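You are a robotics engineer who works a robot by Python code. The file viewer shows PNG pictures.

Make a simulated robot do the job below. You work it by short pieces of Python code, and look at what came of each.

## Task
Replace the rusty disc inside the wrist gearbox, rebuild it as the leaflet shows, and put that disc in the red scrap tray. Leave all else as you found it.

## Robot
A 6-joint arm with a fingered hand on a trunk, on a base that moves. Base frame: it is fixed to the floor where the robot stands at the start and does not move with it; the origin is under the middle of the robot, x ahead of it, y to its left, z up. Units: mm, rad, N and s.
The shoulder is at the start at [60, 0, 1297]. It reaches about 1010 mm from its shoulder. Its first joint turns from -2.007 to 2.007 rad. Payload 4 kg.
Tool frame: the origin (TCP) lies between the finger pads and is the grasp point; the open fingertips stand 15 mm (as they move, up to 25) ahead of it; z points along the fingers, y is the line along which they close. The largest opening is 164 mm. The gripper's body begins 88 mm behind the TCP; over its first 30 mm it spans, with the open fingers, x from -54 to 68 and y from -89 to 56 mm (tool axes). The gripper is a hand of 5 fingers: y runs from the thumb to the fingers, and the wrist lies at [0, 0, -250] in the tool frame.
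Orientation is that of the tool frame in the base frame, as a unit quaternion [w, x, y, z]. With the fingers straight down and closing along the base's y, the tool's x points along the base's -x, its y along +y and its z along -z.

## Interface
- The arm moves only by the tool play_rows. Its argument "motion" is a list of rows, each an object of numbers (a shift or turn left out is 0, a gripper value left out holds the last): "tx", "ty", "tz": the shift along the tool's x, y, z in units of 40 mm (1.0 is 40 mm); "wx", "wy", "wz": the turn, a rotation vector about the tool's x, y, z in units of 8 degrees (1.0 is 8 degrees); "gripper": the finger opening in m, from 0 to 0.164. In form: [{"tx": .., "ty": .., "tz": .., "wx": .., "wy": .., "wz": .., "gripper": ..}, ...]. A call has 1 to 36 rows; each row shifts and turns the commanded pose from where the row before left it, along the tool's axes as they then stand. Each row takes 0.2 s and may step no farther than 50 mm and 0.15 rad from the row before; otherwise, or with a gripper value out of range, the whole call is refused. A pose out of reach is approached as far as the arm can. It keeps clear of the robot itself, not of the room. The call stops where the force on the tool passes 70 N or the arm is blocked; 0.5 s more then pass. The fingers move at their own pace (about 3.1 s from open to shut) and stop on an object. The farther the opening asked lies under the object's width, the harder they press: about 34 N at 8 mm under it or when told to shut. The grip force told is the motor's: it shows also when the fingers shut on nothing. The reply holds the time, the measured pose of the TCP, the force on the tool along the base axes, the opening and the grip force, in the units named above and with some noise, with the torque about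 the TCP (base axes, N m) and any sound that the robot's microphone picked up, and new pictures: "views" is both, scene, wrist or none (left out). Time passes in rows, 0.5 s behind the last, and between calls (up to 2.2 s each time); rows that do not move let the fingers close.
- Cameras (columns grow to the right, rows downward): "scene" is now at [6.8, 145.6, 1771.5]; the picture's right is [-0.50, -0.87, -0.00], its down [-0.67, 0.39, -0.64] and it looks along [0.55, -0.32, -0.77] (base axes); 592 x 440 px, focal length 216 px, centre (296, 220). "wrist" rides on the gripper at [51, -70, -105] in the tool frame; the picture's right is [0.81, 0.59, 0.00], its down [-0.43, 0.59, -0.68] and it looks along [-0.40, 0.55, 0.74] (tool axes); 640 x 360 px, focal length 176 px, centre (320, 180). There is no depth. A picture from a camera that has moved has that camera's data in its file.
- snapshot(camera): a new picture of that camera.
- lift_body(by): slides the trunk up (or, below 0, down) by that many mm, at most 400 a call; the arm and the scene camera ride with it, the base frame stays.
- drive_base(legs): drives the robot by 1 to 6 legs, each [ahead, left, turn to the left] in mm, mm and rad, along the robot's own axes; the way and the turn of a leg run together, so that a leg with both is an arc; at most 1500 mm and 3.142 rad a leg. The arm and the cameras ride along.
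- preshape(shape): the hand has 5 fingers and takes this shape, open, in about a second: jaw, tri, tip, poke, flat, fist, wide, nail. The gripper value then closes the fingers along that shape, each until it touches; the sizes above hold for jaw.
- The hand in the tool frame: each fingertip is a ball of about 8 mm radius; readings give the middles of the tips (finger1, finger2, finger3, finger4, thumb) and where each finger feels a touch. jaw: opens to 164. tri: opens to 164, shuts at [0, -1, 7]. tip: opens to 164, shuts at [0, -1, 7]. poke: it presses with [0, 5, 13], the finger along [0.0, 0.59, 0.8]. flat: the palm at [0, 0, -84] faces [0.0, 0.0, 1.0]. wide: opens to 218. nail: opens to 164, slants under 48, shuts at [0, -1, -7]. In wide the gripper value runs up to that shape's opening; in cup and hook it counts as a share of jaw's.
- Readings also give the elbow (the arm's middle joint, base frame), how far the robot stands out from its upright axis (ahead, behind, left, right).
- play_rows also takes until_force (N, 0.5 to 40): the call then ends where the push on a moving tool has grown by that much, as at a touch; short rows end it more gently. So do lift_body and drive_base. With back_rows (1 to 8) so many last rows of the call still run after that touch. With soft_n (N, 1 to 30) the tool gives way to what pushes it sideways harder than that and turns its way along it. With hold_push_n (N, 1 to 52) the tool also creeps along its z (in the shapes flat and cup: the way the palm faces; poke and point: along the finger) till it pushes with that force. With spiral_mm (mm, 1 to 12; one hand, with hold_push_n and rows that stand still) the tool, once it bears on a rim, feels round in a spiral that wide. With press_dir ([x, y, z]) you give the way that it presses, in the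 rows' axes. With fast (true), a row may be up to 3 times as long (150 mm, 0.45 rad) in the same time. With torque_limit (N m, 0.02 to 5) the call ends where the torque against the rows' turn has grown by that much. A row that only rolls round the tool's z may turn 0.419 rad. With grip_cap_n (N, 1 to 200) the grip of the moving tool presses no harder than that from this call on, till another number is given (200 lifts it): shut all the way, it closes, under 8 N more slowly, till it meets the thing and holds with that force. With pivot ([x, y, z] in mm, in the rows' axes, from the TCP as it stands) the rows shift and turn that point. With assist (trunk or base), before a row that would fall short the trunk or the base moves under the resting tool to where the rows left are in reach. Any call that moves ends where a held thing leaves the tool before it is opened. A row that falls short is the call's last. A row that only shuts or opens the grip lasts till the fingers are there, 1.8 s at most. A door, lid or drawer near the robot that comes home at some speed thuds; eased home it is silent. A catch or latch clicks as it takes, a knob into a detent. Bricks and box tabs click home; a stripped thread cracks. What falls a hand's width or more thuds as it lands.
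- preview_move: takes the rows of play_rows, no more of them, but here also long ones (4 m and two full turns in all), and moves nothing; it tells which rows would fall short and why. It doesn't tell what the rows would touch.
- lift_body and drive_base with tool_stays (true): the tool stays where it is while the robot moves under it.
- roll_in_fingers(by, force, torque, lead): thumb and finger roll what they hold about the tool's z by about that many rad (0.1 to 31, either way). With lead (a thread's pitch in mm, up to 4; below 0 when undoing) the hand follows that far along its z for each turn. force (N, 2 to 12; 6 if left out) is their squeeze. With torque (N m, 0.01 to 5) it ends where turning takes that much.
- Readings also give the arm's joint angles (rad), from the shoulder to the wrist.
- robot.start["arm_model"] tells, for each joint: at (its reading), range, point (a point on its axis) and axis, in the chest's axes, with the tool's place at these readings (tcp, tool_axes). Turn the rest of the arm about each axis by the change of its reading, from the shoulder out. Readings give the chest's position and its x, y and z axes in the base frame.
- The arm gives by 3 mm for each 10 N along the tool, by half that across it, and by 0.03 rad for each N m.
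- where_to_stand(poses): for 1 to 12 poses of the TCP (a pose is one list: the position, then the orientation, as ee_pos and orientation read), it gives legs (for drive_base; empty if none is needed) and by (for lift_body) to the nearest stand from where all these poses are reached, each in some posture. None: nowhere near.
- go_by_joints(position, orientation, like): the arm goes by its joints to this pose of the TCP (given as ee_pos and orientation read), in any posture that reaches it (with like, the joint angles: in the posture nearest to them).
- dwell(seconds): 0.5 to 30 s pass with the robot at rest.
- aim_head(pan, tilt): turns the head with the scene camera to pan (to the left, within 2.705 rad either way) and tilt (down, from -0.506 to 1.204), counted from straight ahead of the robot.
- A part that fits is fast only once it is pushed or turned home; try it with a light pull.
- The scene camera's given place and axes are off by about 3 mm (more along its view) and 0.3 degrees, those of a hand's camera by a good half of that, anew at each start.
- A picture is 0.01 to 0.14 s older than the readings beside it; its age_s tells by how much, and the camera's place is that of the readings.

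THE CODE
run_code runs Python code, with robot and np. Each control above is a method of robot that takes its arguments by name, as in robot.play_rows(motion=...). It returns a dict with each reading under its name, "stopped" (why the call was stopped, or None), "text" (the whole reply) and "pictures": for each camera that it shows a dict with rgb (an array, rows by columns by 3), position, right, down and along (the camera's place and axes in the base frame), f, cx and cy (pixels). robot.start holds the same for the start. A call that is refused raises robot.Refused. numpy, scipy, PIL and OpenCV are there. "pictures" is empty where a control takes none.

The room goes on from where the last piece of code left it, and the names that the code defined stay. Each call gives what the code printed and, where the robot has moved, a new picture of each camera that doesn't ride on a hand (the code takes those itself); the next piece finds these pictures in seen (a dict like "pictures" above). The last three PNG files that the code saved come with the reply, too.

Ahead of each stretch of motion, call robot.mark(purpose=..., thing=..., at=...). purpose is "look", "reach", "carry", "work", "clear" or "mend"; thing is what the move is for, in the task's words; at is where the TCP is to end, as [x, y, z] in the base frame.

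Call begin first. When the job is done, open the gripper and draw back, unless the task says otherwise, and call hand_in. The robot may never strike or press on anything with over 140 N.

Request:
begin()

```text
The code runs in /workdir/runs/start0.
time_s: 0.0
ee_pos: [228.1, -465.9, 1075.6]
orientation: [0.0, 0.0, 1.0, 0.0]
force: [-0.6, 0.0, -0.5]
moment: [-0.01, -0.02, -0.02]
grip_width: 163.8
finger_force: 0.0
shape: jaw
fingertips: [[84.7, -27.5, 6.8], [53.1, 73.7, 7.3], [-53.2, 72.7, 6.3], [-85.0, -28.3, 7.1], [-0.2, -90.1, 6.9]]
joint angles: [1.223, 0.457, 0.0, 1.936, 0.0, 0.749, -2.794]
elbow: [123.4, -178.5, 1598.5]
trunk travel left (down, up): [-825.0, 165.0]
robot x, y, heading: [2.2, -0.2, -0.003]
stands out: [326.0, 308.0, 308.0, 565.0]
chest position: [0.9, -1.2, 1297.0]
chest axes: [[1.0, 0.0, -0.0003], [0.0, 1.0, 0.0009], [0.0003, -0.0009, 1.0]]
head pan, tilt: [-0.525, 0.881]
at 0 s; pictures: scene
```

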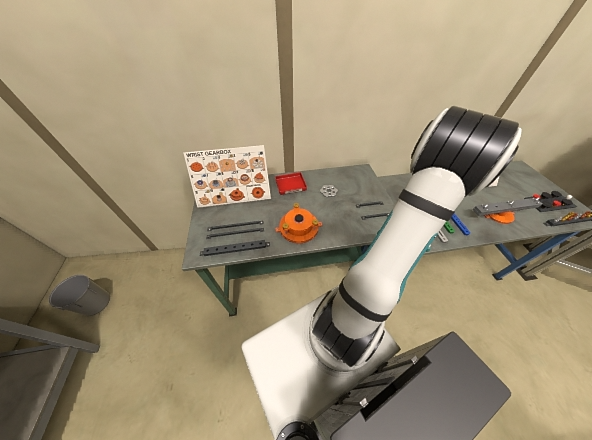

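```python
from PIL import Image
import json
s=robot.start
for k,v in s.items():
    if k!='pictures': print(k,':',v)
p=s['pictures']['scene']
print({k:v for k,v in p.items() if k!='rgb'})
im=Image.fromarray(p['rgb'])
im.crop((170,130,410,290)).resize((1440,960),Image.LANCZOS).save('a.png')
w=robot.snapshot(camera='wrist')
print(w.keys())
Image.fromarray(w['pictures']['wrist']['rgb']).resize((1280,720),Image.LANCZOS).save('b.png')
```

```text
stopped : None
text : time_s: 0.0
ee_pos: [228.1, -465.9, 1075.6]
orientation: [0.0, 0.0, 1.0, 0.0]
force: [-0.6, 0.0, -0.5]
moment: [-0.01, -0.02, -0.02]
grip_width: 163.8
finger_force: 0.0
shape: jaw
fingertips: [[84.7, -27.5, 6.8], [53.1, 73.7, 7.3], [-53.2, 72.7, 6.3], [-85.0, -28.3, 7.1], [-0.2, -90.1, 6.9]]
joint angles: [1.223, 0.457, 0.0, 1.936, 0.0, 0.749, -2.794]
elbow: [123.4, -178.5, 1598.5]
trunk travel left (down, up): [-825.0, 165.0]
robot x, y, heading: [2.2, -0.2, -0.003]
stands out: [326.0, 308.0, 308.0, 565.0]
chest position: [0.9, -1.2, 1297.0]
chest axes: [[1.0, 0.0, -0.0003], [0.0, 1.0, 0.0009], [0.0003, -0.0009, 1.0]]
head pan, tilt: [-0.525, 0.881]
time_s : 0.0
ee_pos : [228.1, -465.9, 1075.6]
orientation : [0.0, 0.0, 1.0, 0.0]
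force : [-0.6, 0.0, -0.5]
moment : [-0.01, -0.02, -0.02]
grip_width : 163.8
finger_force : 0.0
shape : jaw
fingertips : [[84.7, -27.5, 6.8], [53.1, 73.7, 7.3], [-53.2, 72.7, 6.3], [-85.0, -28.3, 7.1], [-0.2, -90.1, 6.9]]
joint angles : [1.223, 0.457, 0.0, 1.936, 0.0, 0.749, -2.794]
elbow : [123.4, -178.5, 1598.5]
trunk travel left (down, up) : [-825.0, 165.0]
robot x, y, heading : [2.2, -0.2, -0.003]
stands out : [326.0, 308.0, 308.0, 565.0]
chest position : [0.9, -1.2, 1297.0]
chest axes : [[1.0, 0.0, -0.0003], [0.0, 1.0, 0.0009], [0.0003, -0.0009, 1.0]]
head pan, tilt : [-0.525, 0.881]
arm_model : {'at': [1.22278, 0.4578, 0.0, 1.93522, 0.0, 0.74857, -2.79357], 'range': [[-1.95477, 1.95477], [-0.31416, 2.70526], [0.0, 0.0], [0.03491, 2.56563], [-2.86234, 2.86234], [-1.41372, 1.41372], [-3.00197, 3.00197]], 'point': [[59.6, 1.1, -99.7], [59.6, 1.2, 0.3], [75.5, -42.7, 95.3], [124.6, -178.0, 299.8], [164.4, -287.6, 231.6], [228.2, -463.7, 30.4], [228.3, -463.8, -39.6]], 'axis': [[0.0003, -0.0009, -1.0], [0.9401, 0.341, 0.0], [0.0, 0.0, 0.0], [0.9401, 0.341, 0.0], [0.2323, -0.6405, -0.732], [0.94, 0.3411, -0.0001], [0.0003, -0.001, -1.0]], 'slides': [False, False, False, False, False, False, False], 'tcp': [228.3, -463.9, -219.6], 'tool_axes': [[-1.0, 0.0, -0.0003], [0.0, 1.0, -0.001], [0.0003, -0.001, -1.0]]}
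{'position': array([   6.8,  145.6, 1771.5]), 'right': array([-5.011e-01, -8.654e-01, -6.000e-04]), 'down': array([-0.6681,  0.3873, -0.6353]), 'along': array([ 0.55  , -0.3179, -0.7722]), 'f': 216.4, 'cx': 296.0, 'cy': 220.0, 'age_s': 0.027}
dict_keys(['stopped', 'text', 'taken', 'pictures'])
at 0 s; pictures: a.png, b.png
```

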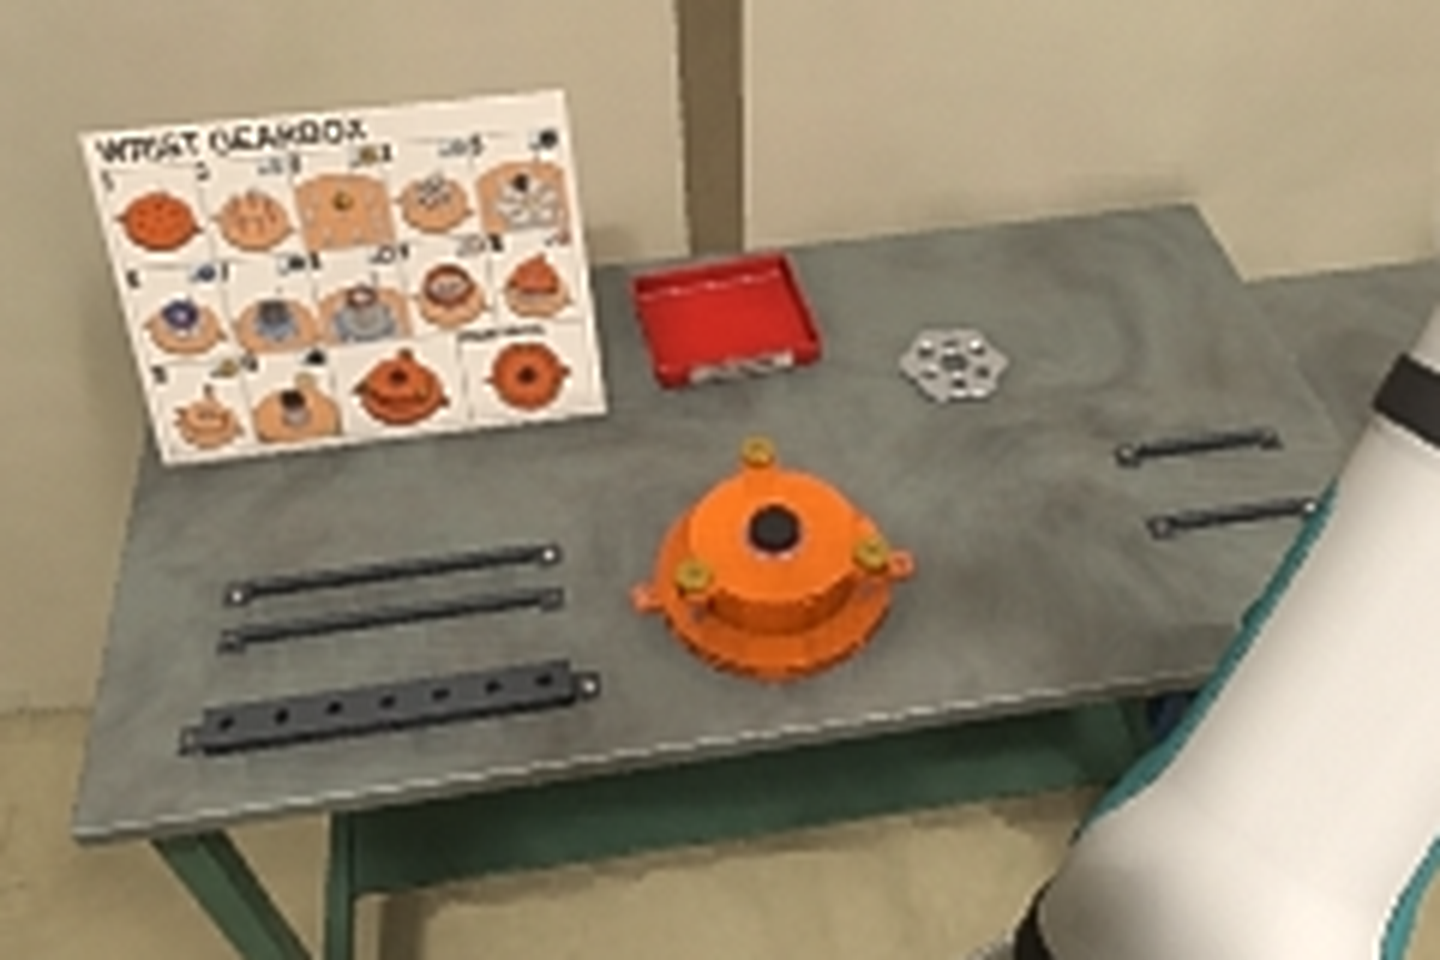

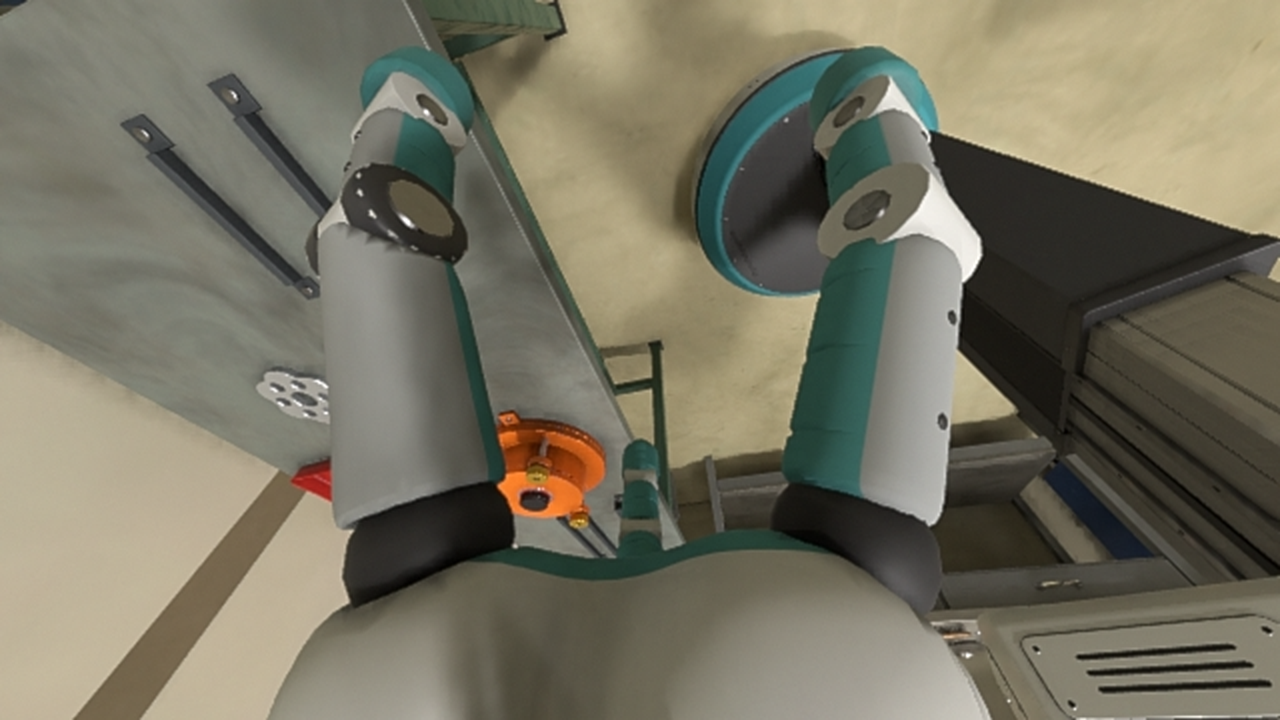

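```python
import cv2
from scipy.spatial.transform import Rotation as Rot
def ray(p,u,v):
    d=np.array(p['along'])+np.array(p['right'])*(u-p['cx'])/p['f']+np.array(p['down'])*(v-p['cy'])/p['f']
    return np.array(p['position'],float),d/np.linalg.norm(d)
def onz(p,u,v,z):
    o,d=ray(p,u,v); return o+d*(z-o[2])/d[2]
def proj(p,X):
    X=np.array(X,float)-np.array(p['position']); z=X@np.array(p['along'])
    return np.stack([p['cx']+p['f']*(X@np.array(p['right']))/z,p['cy']+p['f']*(X@np.array(p['down']))/z],-1)
def tri(obs):
    A=np.zeros((3,3));b=np.zeros(3)
    for p,u,v in obs:
        o,d=ray(p,u,v);M=np.eye(3)-np.outer(d,d);A+=M;b+=M@o
    X=np.linalg.solve(A,b)
    return X,[np.round(proj(p,X)-[u,v],1) for p,u,v in obs]
def avg(cam,n=8):
    ps=[robot.snapshot(camera=cam)['pictures'][cam] for i in range(n)]
    q=dict(ps[-1]); q['rgb']=np.clip(np.mean([x['rgb'].astype(float) for x in ps],0)+.5,0,255).astype(np.uint8)
    for k in ['position','right','down','along']: q[k]=np.mean([x[k] for x in ps],0)
    return q
def show(p,name,box=None,s=None):
    im=Image.fromarray(p['rgb'])
    if box: im=im.crop(box)
    if s is None: s=max(1,int(min(1500/im.width,1100/im.height)))
    im.resize((im.width*s,im.height*s),Image.BICUBIC).save(name); return s
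S0=avg('scene');W0=avg('wrist')
print({k:v for k,v in W0.items() if k!='rgb'})
def sc(u,v): return (S0,170+u/6,130+v/6)
def wr(u,v): return (W0,u/2,v/2)
print('knob',tri([sc(773,527),wr(535,499)]))
print('disc',tri([sc(955,362),wr(305,399)]))
print('bar',tri([sc(1128,454),wr(309,290)]))
print('nutR',tri([sc(871,552),wr(538,474)]))
print('nutL',tri([sc(693,576),wr(580,519)]))
show(S0,'a.png',(178,138,278,213),14)
show(S0,'b.png',(260,160,400,260),10)
```

```text
{'position': array([ 176.5, -535.3, 1181.6]), 'right': array([-8.090e-01,  5.878e-01, -3.000e-04]), 'down': array([0.4316, 0.5943, 0.6787]), 'along': array([ 0.3991,  0.5488, -0.7345]), 'f': 175.8, 'cx': 320.0, 'cy': 180.0, 'age_s': 0.026}
knob (array([ 604.12276494, -216.10360113,  937.52428994]), [array([-0. ,  0.3]), array([-0.5,  0.3])])
disc (array([ 743.01899068, -510.67365358,  876.48389977]), [array([-0.1,  0.2]), array([-0.7,  0.2])])
bar (array([ 559.21506629, -579.73585435,  873.85938318]), [array([-0. ,  0.3]), array([-1. ,  0.2])])
nutR (array([ 537.40860038, -269.95922866,  942.90123547]), [array([0. , 0.2]), array([-0.4,  0.3])])
nutL (array([ 589.27336868, -132.28167533,  941.85805026]), [array([0. , 0.2]), array([-0.3,  0.3])])
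at 0 s; pictures: a.png, b.png
```

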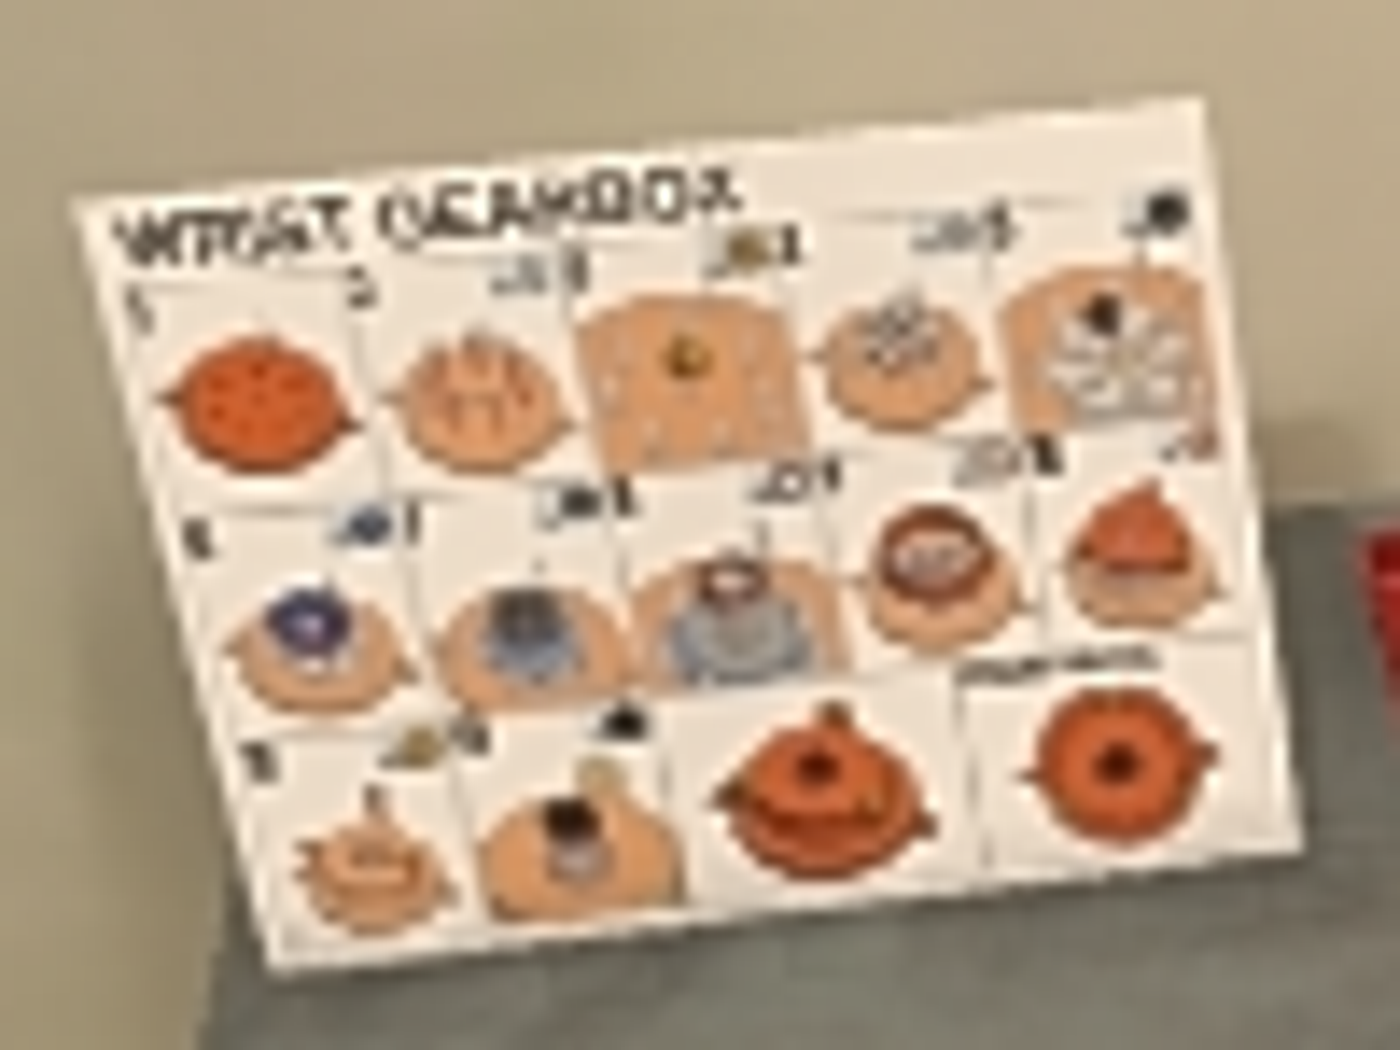

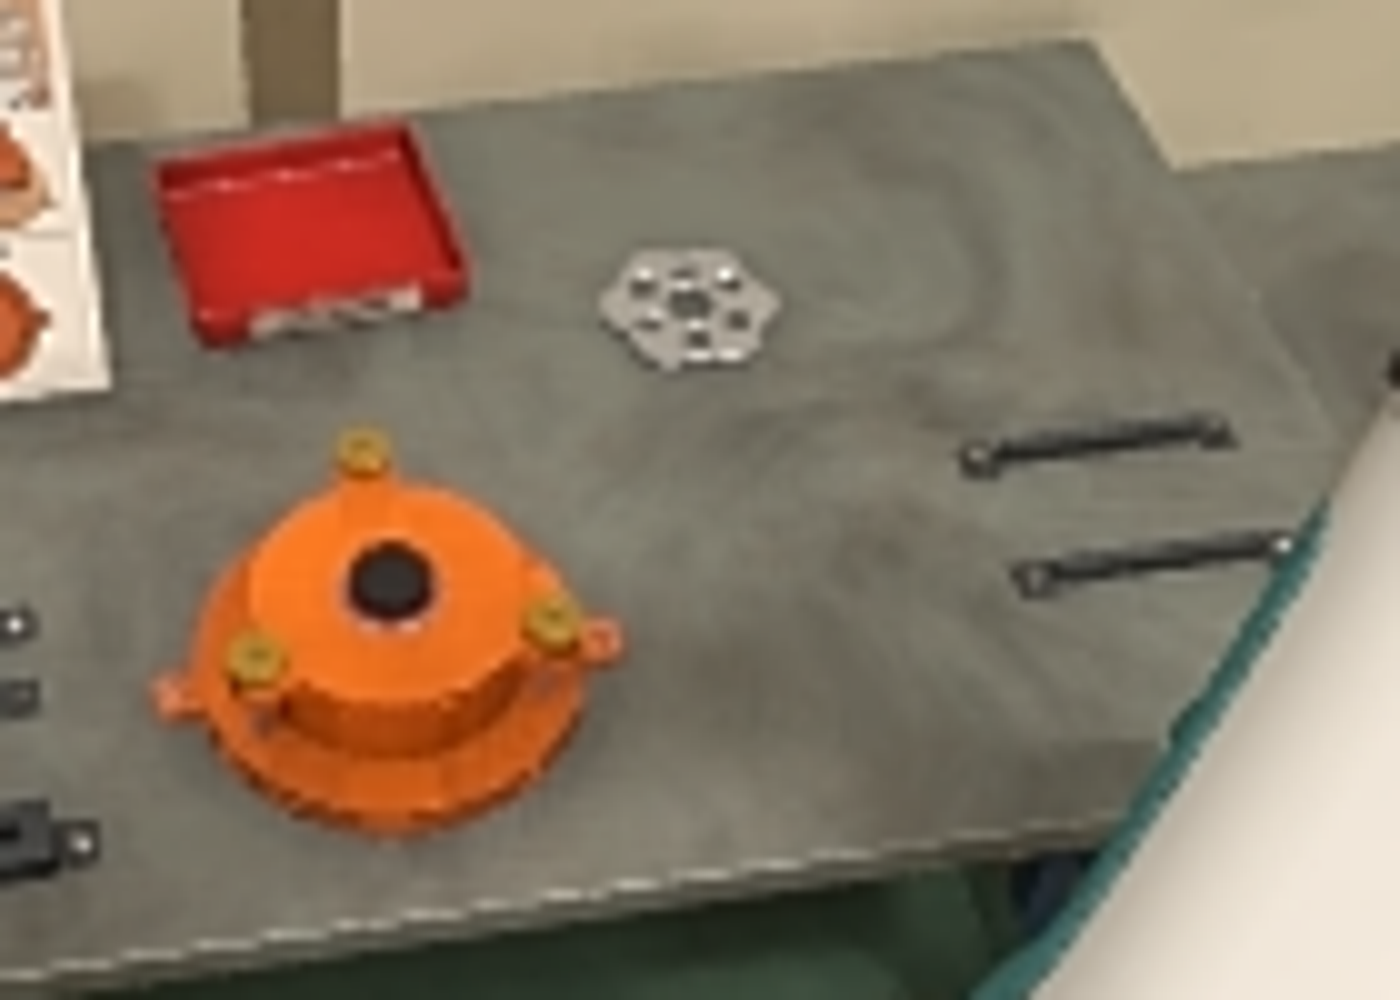

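```python
ZT=871
def T(u,v,z=ZT): return np.round(onz(S0,170+u/6,130+v/6,z))
for n,(u,v) in dict(leafBL=(165,466),leafBR=(606,413),tFL=(76,835),tFR=(1240,680),tBR=(1195,203),trayFL=(662,388),trayFR=(822,360),r1a=(236,596),r1b=(549,555),r2a=(229,643),r2b=(552,598),r3a=(190,742),r3b=(589,687),r4a=(1128,454),r4b=(1272,440),r5a=(1160,526),r5b=(1310,508),earL=(645,599),earR=(902,564)).items(): print(n,T(u,v))
for u,v in [(80,133),(563,90)]:
    print([T(u,v,z) for z in (1050,1100,1150)])
print(robot.where_to_stand(poses=[[604,-216,940,0,0,1,0],[743,-510,880,0,0,1,0],[650,150,880,0,0,1,0],[850,-320,900,0,0,1,0],[520,-700,880,0,0,1,0]]))
```

```text
leafBL [1006.  212.  871.]
leafBR [ 861. -179.  871.]
tFL [656. 365. 871.]
tFR [ 319. -496.  871.]
tBR [ 828. -908.  871.]
trayFL [ 864. -242.  871.]
trayFR [ 819. -401.  871.]
r1a [820. 197. 871.]
r1b [726. -57. 871.]
r2a [774. 216. 871.]
r2b [681. -40. 871.]
r3a [694. 269. 871.]
r3b [582. -28. 871.]
r4a [ 563. -584.  871.]
r4b [ 508. -715.  871.]
r5a [ 479. -550.  871.]
r5b [ 426. -683.  871.]
earL [ 639. -109.  871.]
earR [ 560. -323.  871.]
[array([1292.,  160., 1050.]), array([1203.,  159., 1100.]), array([1114.,  158., 1150.])]
[array([1126., -277., 1050.]), array([1048., -248., 1100.]), array([ 971., -219., 1150.])]
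{'stopped': None, 'text': 'legs: [[225.0, -150.0, 0.0]]\nby: 0.0', 'legs': [[225.0, -150.0, 0.0]], 'by': 0.0, 'pictures': {}}
at 0 s; pictures: scene
```

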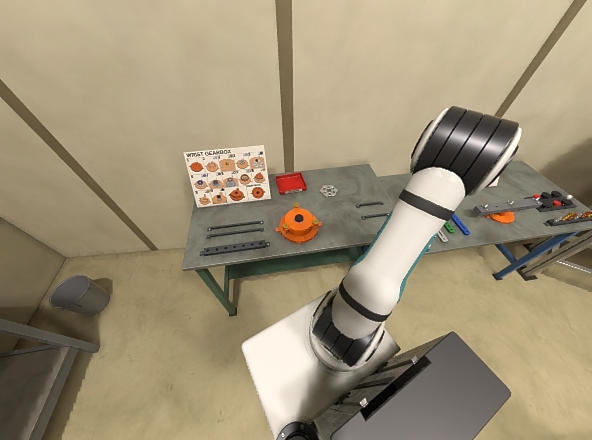

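```python
e1=np.array([0.931,-0.364,0]);e2=np.array([0.364,0.931,0])
def dl(X): return np.round([X@e1,X@e2,X[2]])
for (u,v) in [(233,316),(228,302),(228,278),(353,262)]:
    print((u,v),[dl(onz(S0,u,v,z)) for z in (0,150,300)])
print([dl(onz(W0,u/2,v/2,0)) for u,v in [(560,30),(655,345),(697,180),(760,292),(830,50)]])
show(S0,'a.png',(170,220,420,340),6)
```

```text
(233, 316) [array([514., 548.,   0.]), array([466., 513., 150.]), array([419., 479., 300.])]
(228, 302) [array([629., 591.,   0.]), array([572., 553., 150.]), array([515., 515., 300.])]
(228, 278) [array([839., 601.,   0.]), array([764., 562., 150.]), array([689., 522., 300.])]
(353, 262) [array([ 823., -521.,    0.]), array([ 749., -465.,  150.]), array([ 676., -409.,  300.])]
[array([ 547., -493.,    0.]), array([549., 551.,   0.]), array([272., -70.,   0.]), array([ 94., 392.,   0.]), array([ -97., -287.,    0.])]
at 0 s; pictures: a.png
```

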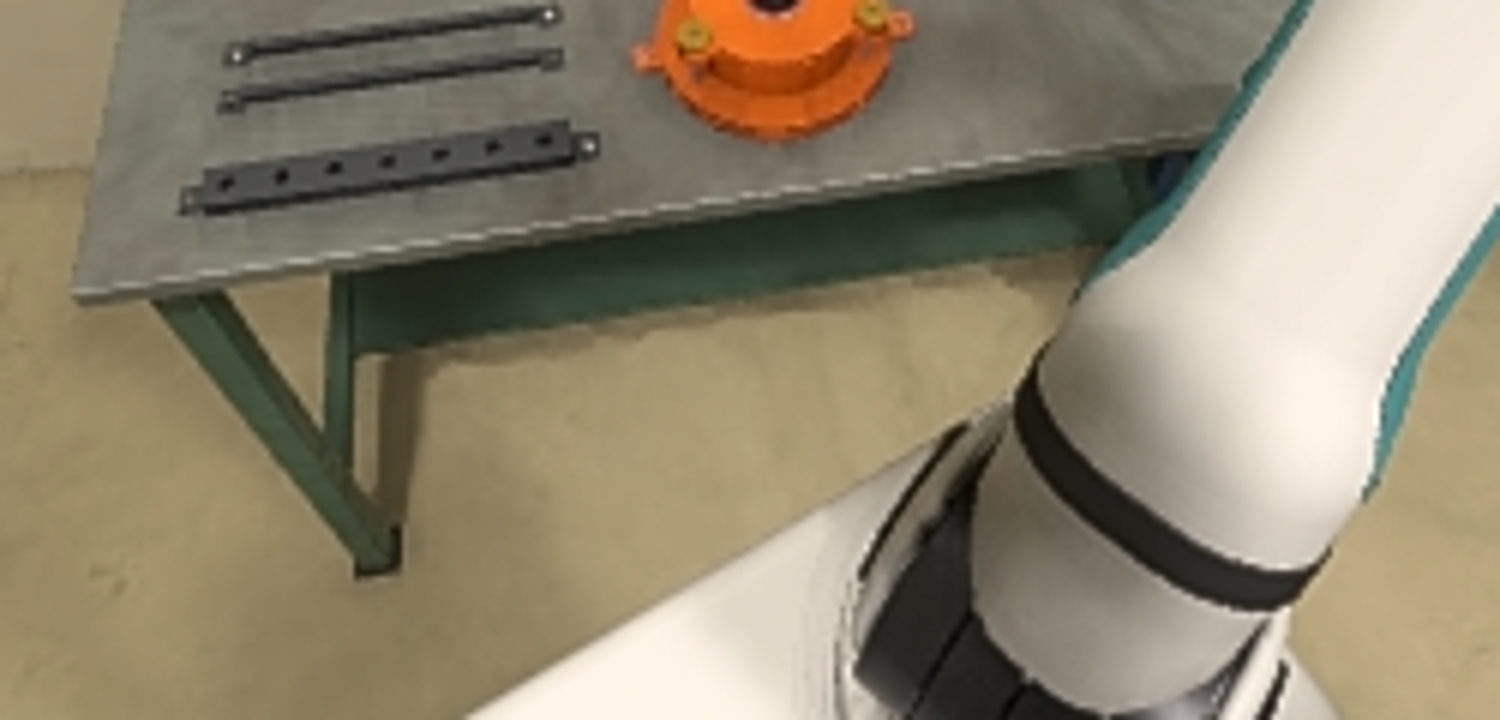

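```python
th=-0.373
tgt=175*e1[:2]+10*e2[:2]
V=np.array([[np.sin(th)/th,-(1-np.cos(th))/th],[(1-np.cos(th))/th,np.sin(th)/th]])
leg=np.linalg.solve(V,tgt); print(leg)
c,s_=np.cos(th),np.sin(th)
endtcp=[tgt[0]+c*228+s_*466,tgt[1]+s_*228-c*466,1076]
robot.mark(purpose='reach',thing='wrist gearbox',at=[float(x) for x in endtcp])
r=robot.drive_base(legs=[[float(leg[0]),float(leg[1]),th]])
print(r['text'])
S1=avg('scene');W1=avg('wrist')
show(S1,'a.png',s=2)
show(W1,'b.png',s=2)
```

```text
[174.7730736 -22.6935582]
time_s: 2.1
ee_pos: [209.7, -571.2, 1076.0]
orientation: [-0.001, 0.186, 0.983, 0.001]
force: [-0.1, 0.5, -0.6]
moment: [0.02, 0.01, -0.05]
grip_width: 163.8
finger_force: 0.2
shape: jaw
fingertips: [[84.7, -27.5, 6.8], [53.1, 73.7, 7.3], [-53.2, 72.7, 6.3], [-85.0, -28.3, 7.1], [-0.2, -90.1, 6.9]]
joint angles: [1.222, 0.459, 0.0, 1.936, 0.0, 0.749, -2.793]
elbow: [218.2, -265.3, 1598.4]
trunk travel left (down, up): [-825.0, 165.0]
robot x, y, heading: [164.9, -54.9, -0.381]
stands out: [326.0, 344.0, 311.0, 565.0]
chest position: [165.9, -55.6, 1296.8]
chest axes: [[0.9312, -0.3645, -0.0006], [0.3645, 0.9312, 0.001], [0.0002, -0.0011, 1.0]]
head pan, tilt: [-0.525, 0.881]
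at 2 s; pictures: scene, a.png, b.png
```

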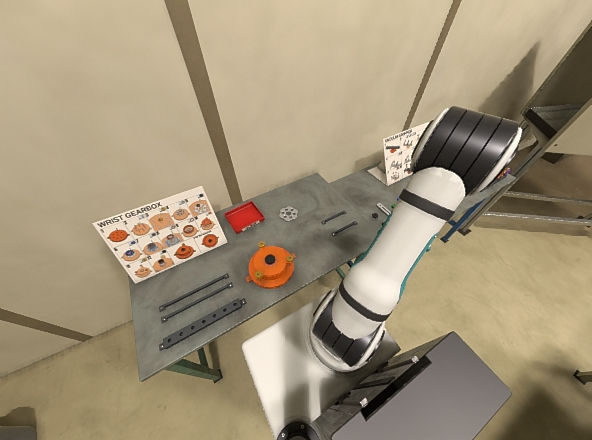

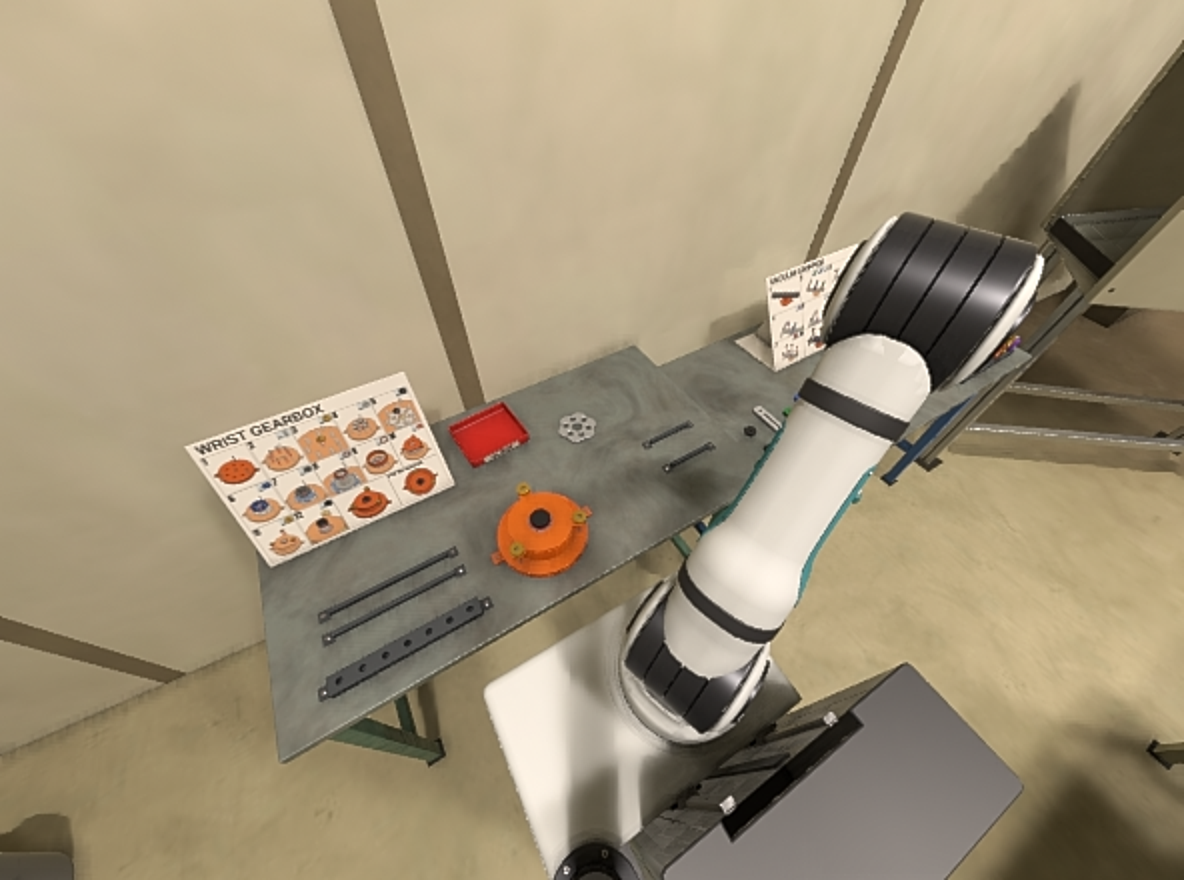

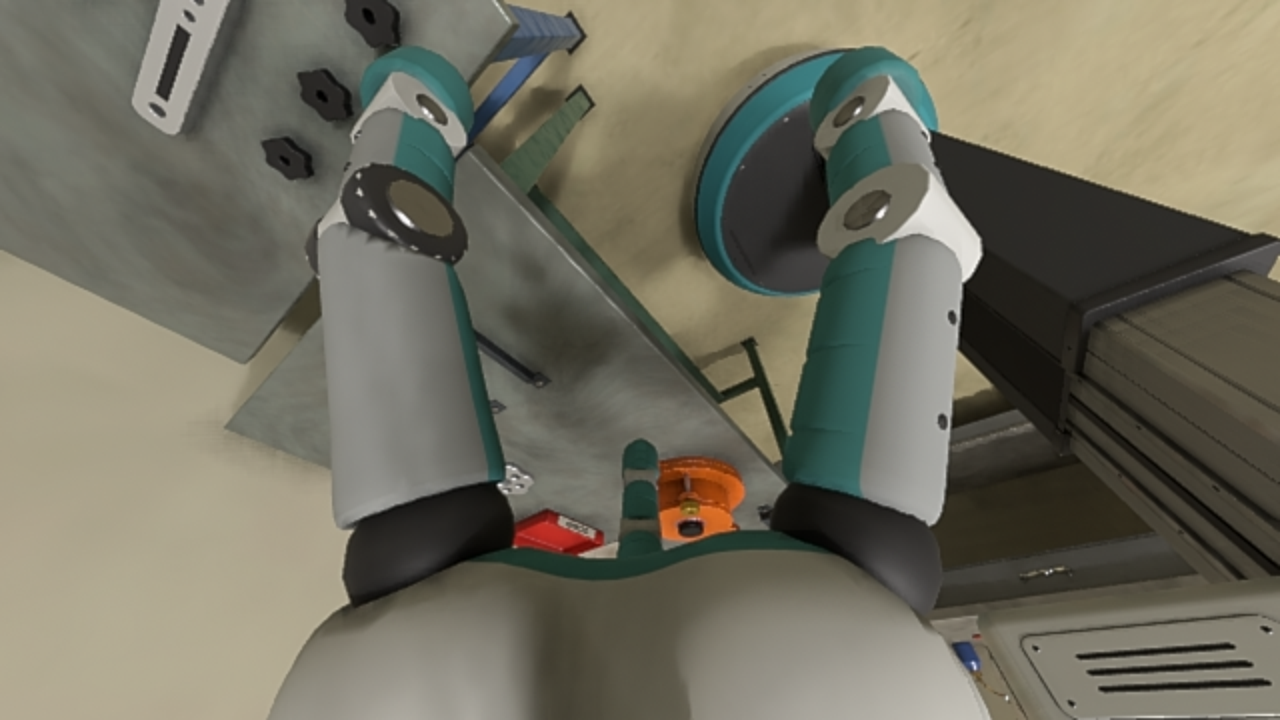

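```python
S1=avg('scene',24)
show(S1,'a.png',(88,180,238,290),10)
src=np.float32([[92.3,222.5],[202,186.3],[227.5,241.5],[135.5,283]])-0.5
M=cv2.getPerspectiveTransform(src,np.float32([[0,0],[1400,0],[1400,990],[0,990]]))
Image.fromarray(cv2.warpPerspective(S1['rgb'],M,(1400,990),flags=cv2.INTER_CUBIC)).save('b.png')
for a,b in [((170+80/6,130+133/6),(92.3,222.5)),((170+563/6,130+90/6),(202,186.3)),((170+606/6,130+413/6),(227.5,241.5)),((170+165/6,130+466/6),(135.5,283))]:
    X,e=tri([(S0,*a),(S1,*b)]);print(dl(X),e)
```

```text
[1023.  571. 1124.] [array([-0.1, -0. ]), array([ 0.2, -0. ])]
[ 994.  151. 1143.] [array([-0.3,  0. ]), array([ 0.3, -0.1])]
[894. 148. 844.] [array([-0.1,  0. ]), array([ 0.1, -0.1])]
[881. 574. 850.] [array([-0.2, -0. ]), array([ 0.2, -0.1])]
at 2 s; pictures: a.png, b.png
```

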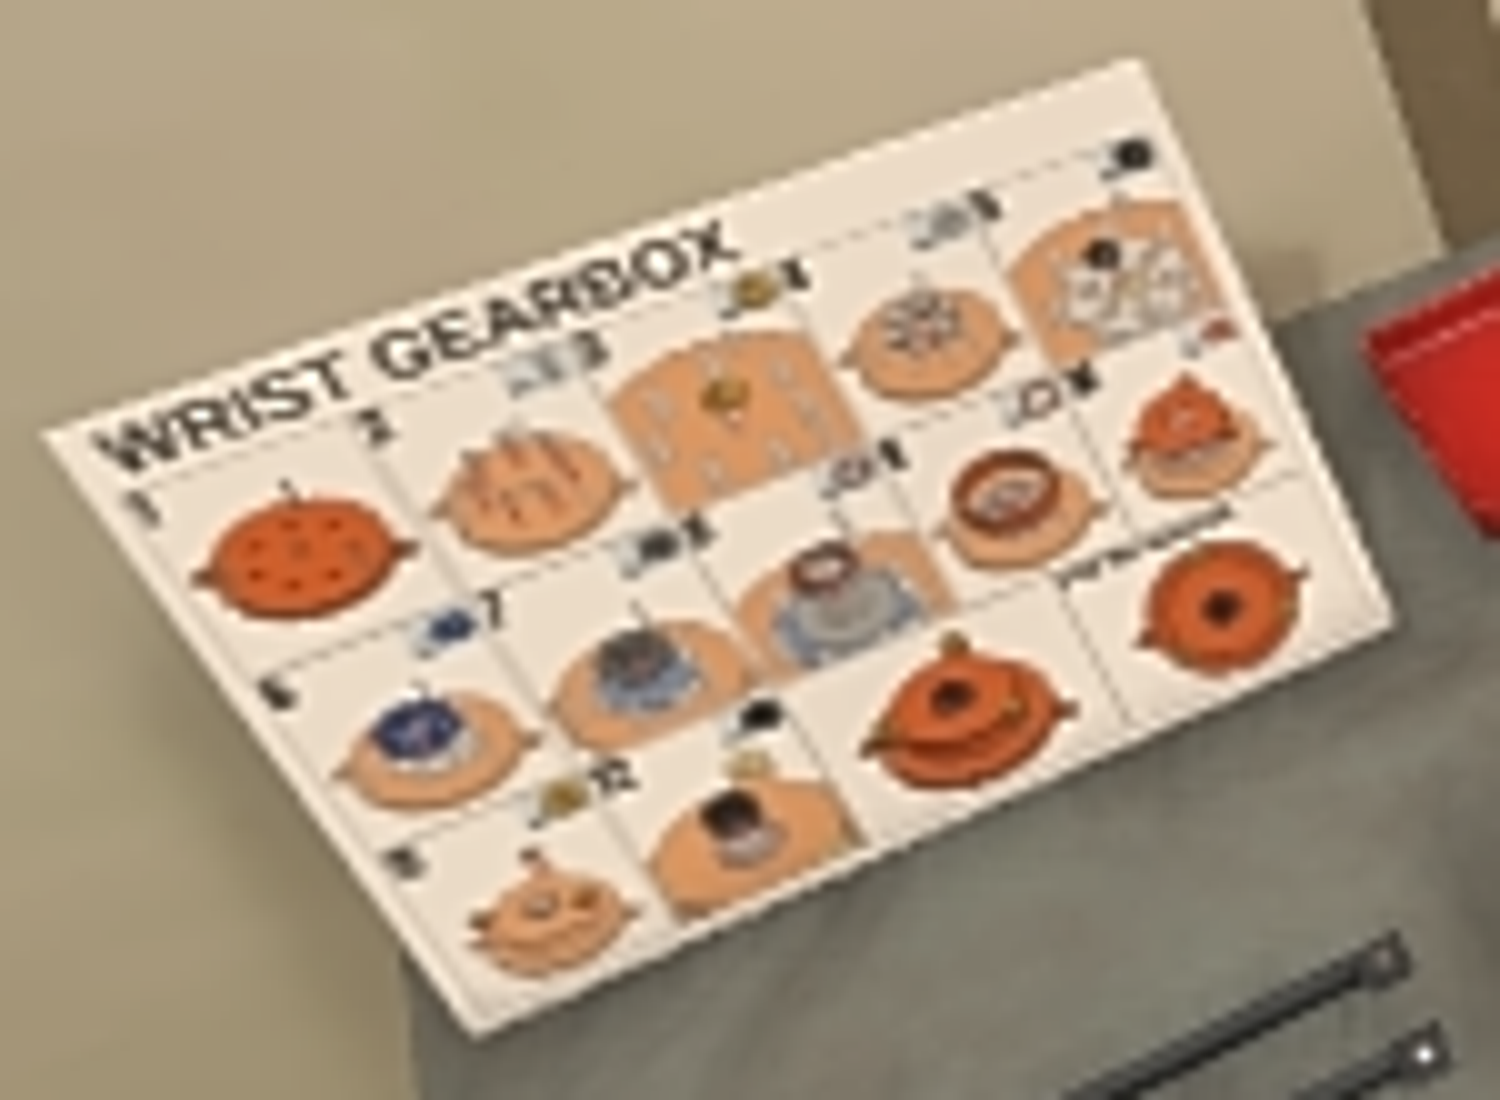

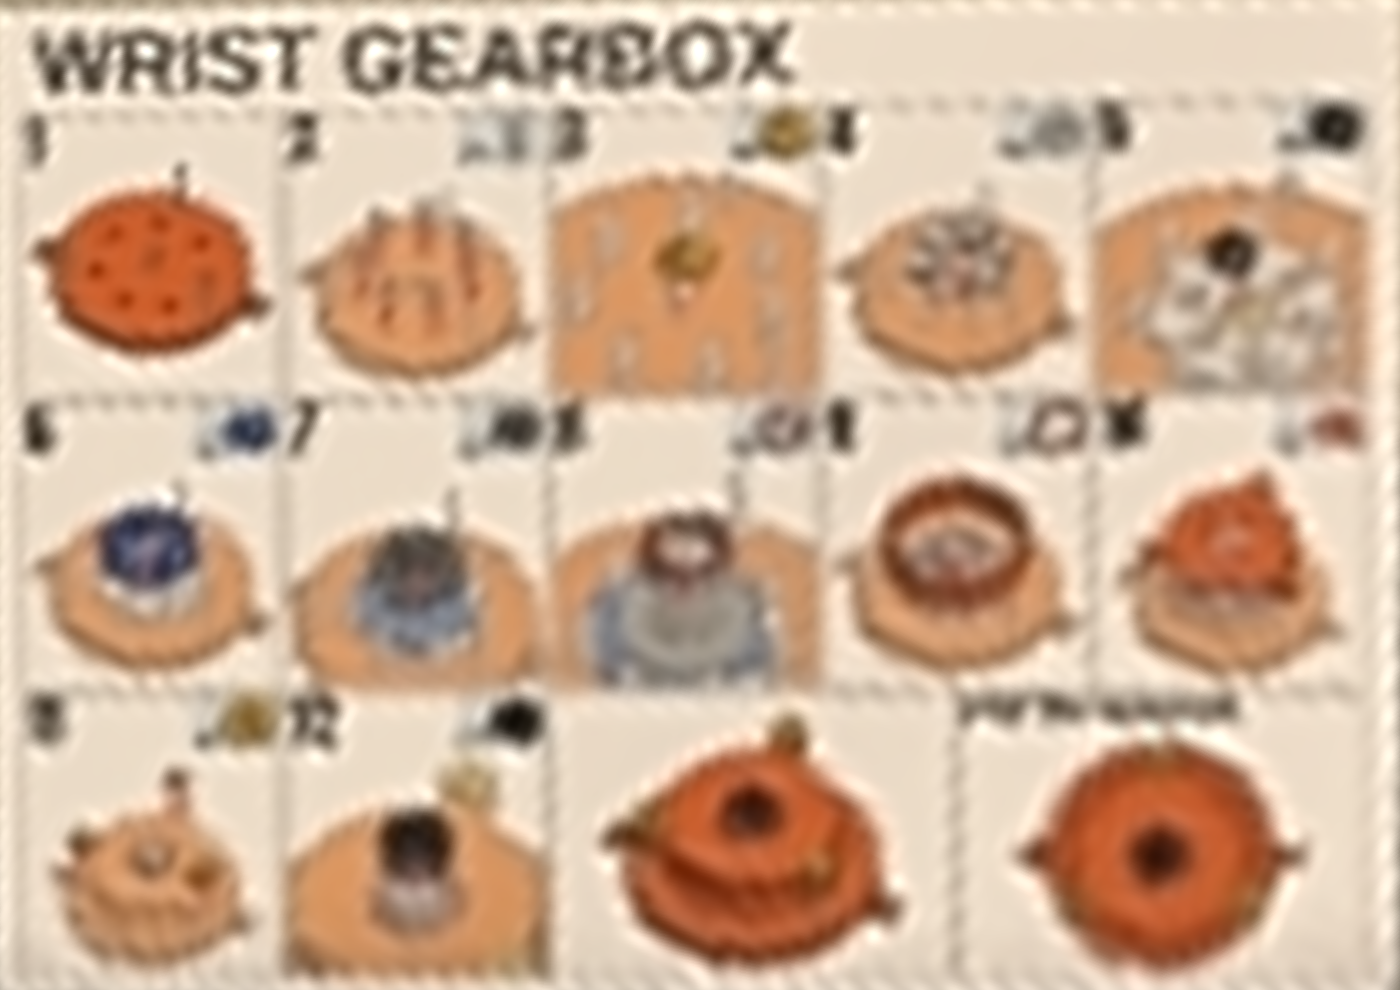

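```python
from scipy.spatial.transform import Slerp
from scipy.optimize import least_squares
A0=-0.373
RF=Rot.from_euler('z',A0).as_matrix()   # table frame -> base
def toB(X): return RF@np.array(X,float)
def toF(X): return RF.T@np.array(X,float)
def camF(p):
    q=dict(p)
    for k in ['position','right','down','along']: q[k]=toF(p[k])
    return q
def look(cam='wrist',n=6): return camF(avg(cam,n))
RD=np.diag([-1.,1,-1])
def Rz(a): return Rot.from_euler('z',a,degrees=True).as_matrix()
def down(psi): return Rz(psi)@RD
last=r
def pose(r=None):
    r=r or last
    w,x,y,z=r['orientation']
    return toF(r['ee_pos']),RF.T@Rot.from_quat([x,y,z,w]).as_matrix()
def yaw(R): return np.degrees(np.arctan2(-R[1,0],-R[0,0]))
def rep(r,full=False):
    global last
    last=r;p,R=pose(r)
    print('t',r['time_s'],'p',p.round(1),'yaw %.1f'%yaw(R),'z',R[:,2].round(3),'F',toF(r['force']).round(1),'M',toF(r['moment']).round(2),'w',r['grip_width'],'gf',r['finger_force'],'stop',r['stopped'])
    known=('time_s','ee_pos','orientation','force:','moment','grip_width','finger_force','shape','fingertips','joint angles','elbow','trunk travel','robot x','stands out','chest','head pan')
    for l in r['text'].split('\n'):
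        if full or not l.startswith(known): print('   ',l)
    return r
def rows_from(poses,p0,R0,grips=None):
    rows=[]
    for i,(p,R) in enumerate(poses):
        t=R0.T@(p-p0)/40; w=Rot.from_matrix(R0.T@R).as_rotvec()/np.radians(8)
        d=dict(zip(['tx','ty','tz','wx','wy','wz'],[float(round(x,5)) for x in (*t,*w)]))
        if grips is not None and grips[i] is not None: d['gripper']=float(grips[i])/1000
        rows.append(d);p0,R0=p,R
    return rows
def plan(wps,v=42,wv=0.135,rad=30,start=None,ease=True,vend=None):
    # wps: list of (pos,R or None); rounded corners, eased ends
    p0,R0=start or pose()
    P=[p0];Rs=[R0]
    for p,R in wps: P.append(np.array(p,float));Rs.append(Rs[-1] if R is None else R)
    P=np.array(P);RR=Rot.from_matrix(np.array(Rs))
    L=[max(np.linalg.norm(P[i+1]-P[i]),(RR[i].inv()*RR[i+1]).magnitude()*v/wv,1e-3) for i in range(len(P)-1)]
    S=np.r_[0,np.cumsum(L)];sl=Slerp(S,RR)
    def lin(s): return np.array([np.interp(s,S,P[:,k]) for k in range(3)])
    def at(s):
        for i in range(1,len(P)-1):
            a=min(rad,L[i-1]*.45,L[i]*.45)
            if a>0 and abs(s-S[i])<a:
                u=(s-S[i]+a)/(2*a); return (1-u)**2*lin(S[i]-a)+2*u*(1-u)*P[i]+u*u*lin(S[i]+a)
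        return lin(s)
    n=1
    while True:
        k=np.arange(n)
        wts=np.minimum(1,np.minimum((k+1)/2.5,(n-k)/3.)) if ease else np.ones(n)
        st=wts/wts.sum()*S[-1]
        if st.max()<=v: break
        n+=1
    ss=np.minimum(np.cumsum(st),S[-1])
    return [(at(s),sl(s).as_matrix()) for s in ss],p0,R0
def mk(purpose,thing,at): robot.mark(purpose=purpose,thing=thing,at=[float(round(x,1)) for x in toB(at)])
def move(wps,grip=None,v=42,wv=0.135,rad=30,prev=False,ease=True,gfrom=0,**kw):
    ps,p0,R0=plan(wps,v,wv,rad,ease=ease)
    g=[None]*len(ps)
    if grip is not None: g[min(gfrom,len(ps)-1)]=grip
    rows=rows_from(ps,p0,R0,g)
    if prev:
        print(len(rows),robot.preview_move(motion=rows[:36])['text']);return
    for i in range(0,len(rows),36):
        r=rep(robot.play_rows(motion=rows[i:i+36],**kw))
        if r['stopped']: break
    return r
CAMP=np.array([51,-70,-105.])
# leaflet look pose
Rl=Rot.from_euler('y',-33,degrees=True).as_matrix()@down(-54)
ctr=np.array([925,358,1007.]);nrm=np.array([-0.915,0,0.40])
cam=ctr+nrm*260
pl=cam-Rl@CAMP
print(pl,Rl@np.array([-.4,.55,.74]),Rl[:,2])
print(pose()[0],yaw(pose()[1]))
move([(pl,Rl)],prev=True)
```

```text
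[ 816.92287839  357.88510095 1070.10981725] [ 9.73390471e-01 -3.24908989e-04 -2.50221674e-01] [ 0.54463904  0.         -0.83867057]
[ 403.43211164 -455.50637898 1076.        ] -0.05785545402848224
24 every row is in reach
fingertips at the last pose, as now bent (base frame): [[856.0, 106.0, 1025.0], [947.0, 107.0, 1080.0], [964.0, 8.0, 1114.0], [884.0, -52.0, 1080.0], [817.0, 8.0, 1025.0]]
at 2 s; pictures: scene
```

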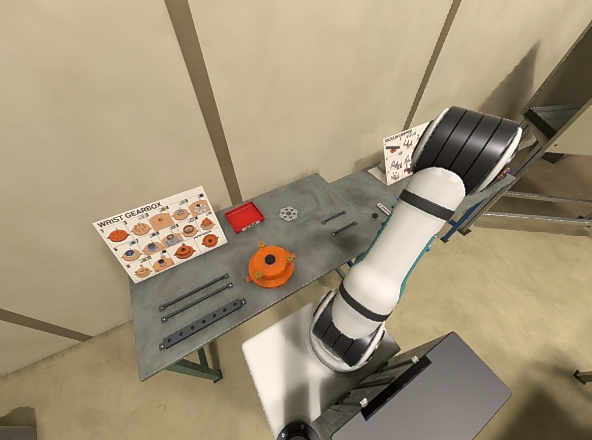

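```python
mk('look','leaflet',pl)
rep(robot.preshape(shape='tip'),True)
move([(pl,Rl)],v=48)
WL=look('wrist',16)
show(WL,'a.png',s=2)
```

```text
t 3.0 p [ 403.2 -455.4 1076.2] yaw -0.1 z [-0.     0.002 -1.   ] F [ 0.9 -0.7  0.2] M [0.03 0.01 0.  ] w 163.8 gf 0.1 stop None
    time_s: 3.0
    ee_pos: [209.5, -571.0, 1076.2]
    orientation: [0.0, 0.186, 0.983, 0.001]
    force: [0.6, -1.0, 0.2]
    moment: [0.03, 0.0, 0.0]
    grip_width: 163.8
    finger_force: 0.1
    shape: tip
    fingertips: [[109.1, -34.9, -8.8], [53.1, 73.7, 7.3], [-53.2, 72.7, 6.3], [-109.4, -34.9, -7.9], [-0.2, -90.1, 6.9]]
    joint angles: [1.223, 0.457, 0.0, 1.936, 0.0, 0.749, -2.794]
    elbow: [219.3, -266.1, 1597.8]
    trunk travel left (down, up): [-825.0, 165.0]
    robot x, y, heading: [165.0, -54.9, -0.381]
    stands out: [351.0, 344.0, 311.0, 565.0]
    chest position: [165.7, -55.4, 1296.8]
    chest axes: [[0.9312, -0.3644, -0.0003], [0.3644, 0.9312, 0.0009], [-0.0001, -0.0009, 1.0]]
    head pan, tilt: [-0.525, 0.881]
t 7.9 p [ 817.1  359.6 1069.6] yaw -58.6 z [ 0.543 -0.003 -0.84 ] F [ 0.3 -0.7  0. ] M [ 0.03  0.02 -0.04] w 163.4 gf 0.0 stop None
    joints allow a turn about the tool's z of: [2.269, -3.665]
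at 8 s; pictures: scene, a.png
```

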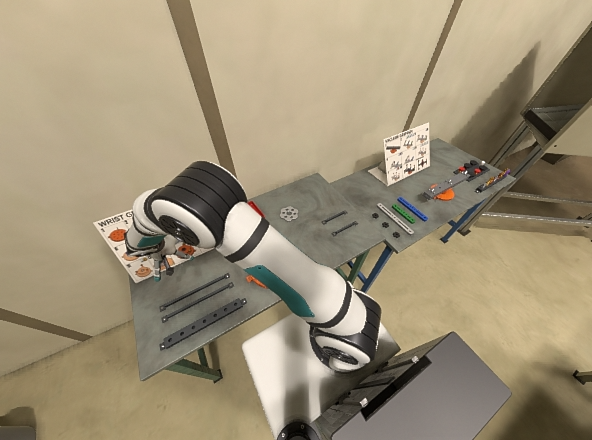

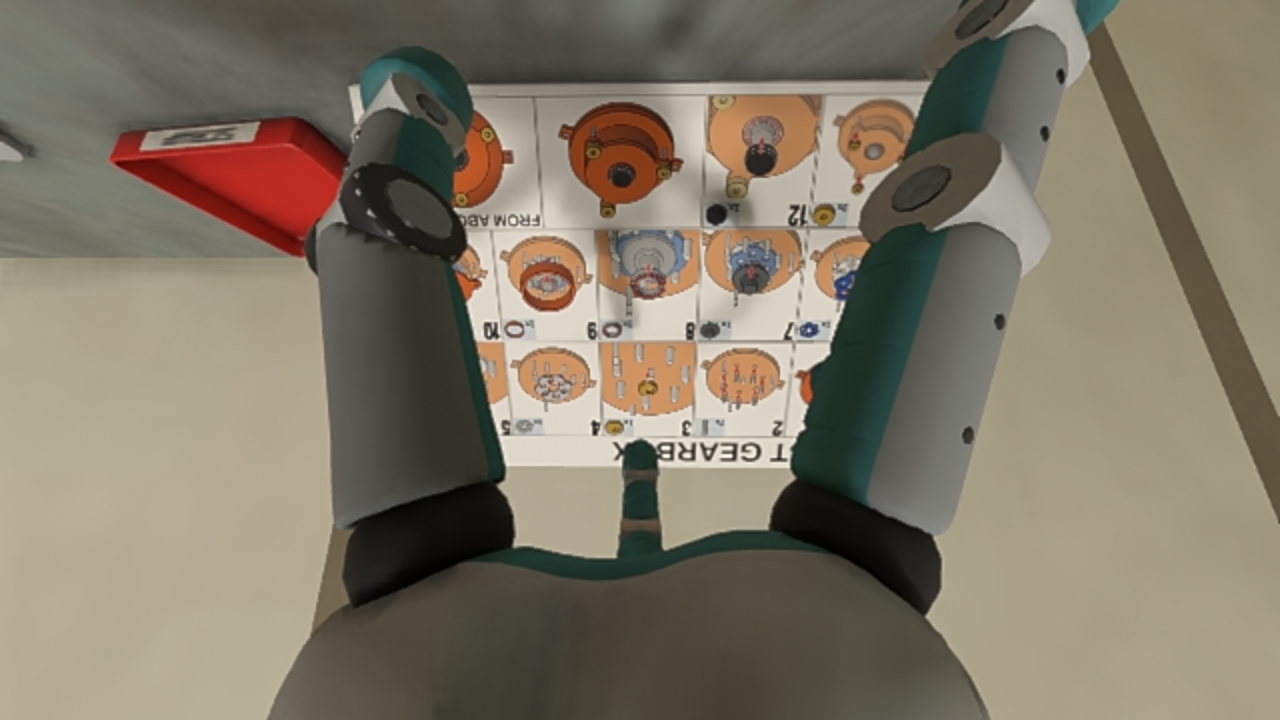

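```python
im=Image.fromarray(WL['rgb']).crop((215,35,475,240)).rotate(180)
im.resize((260*6,205*6),Image.LANCZOS).save('a.png')
```

```text
at 8 s; pictures: a.png
```

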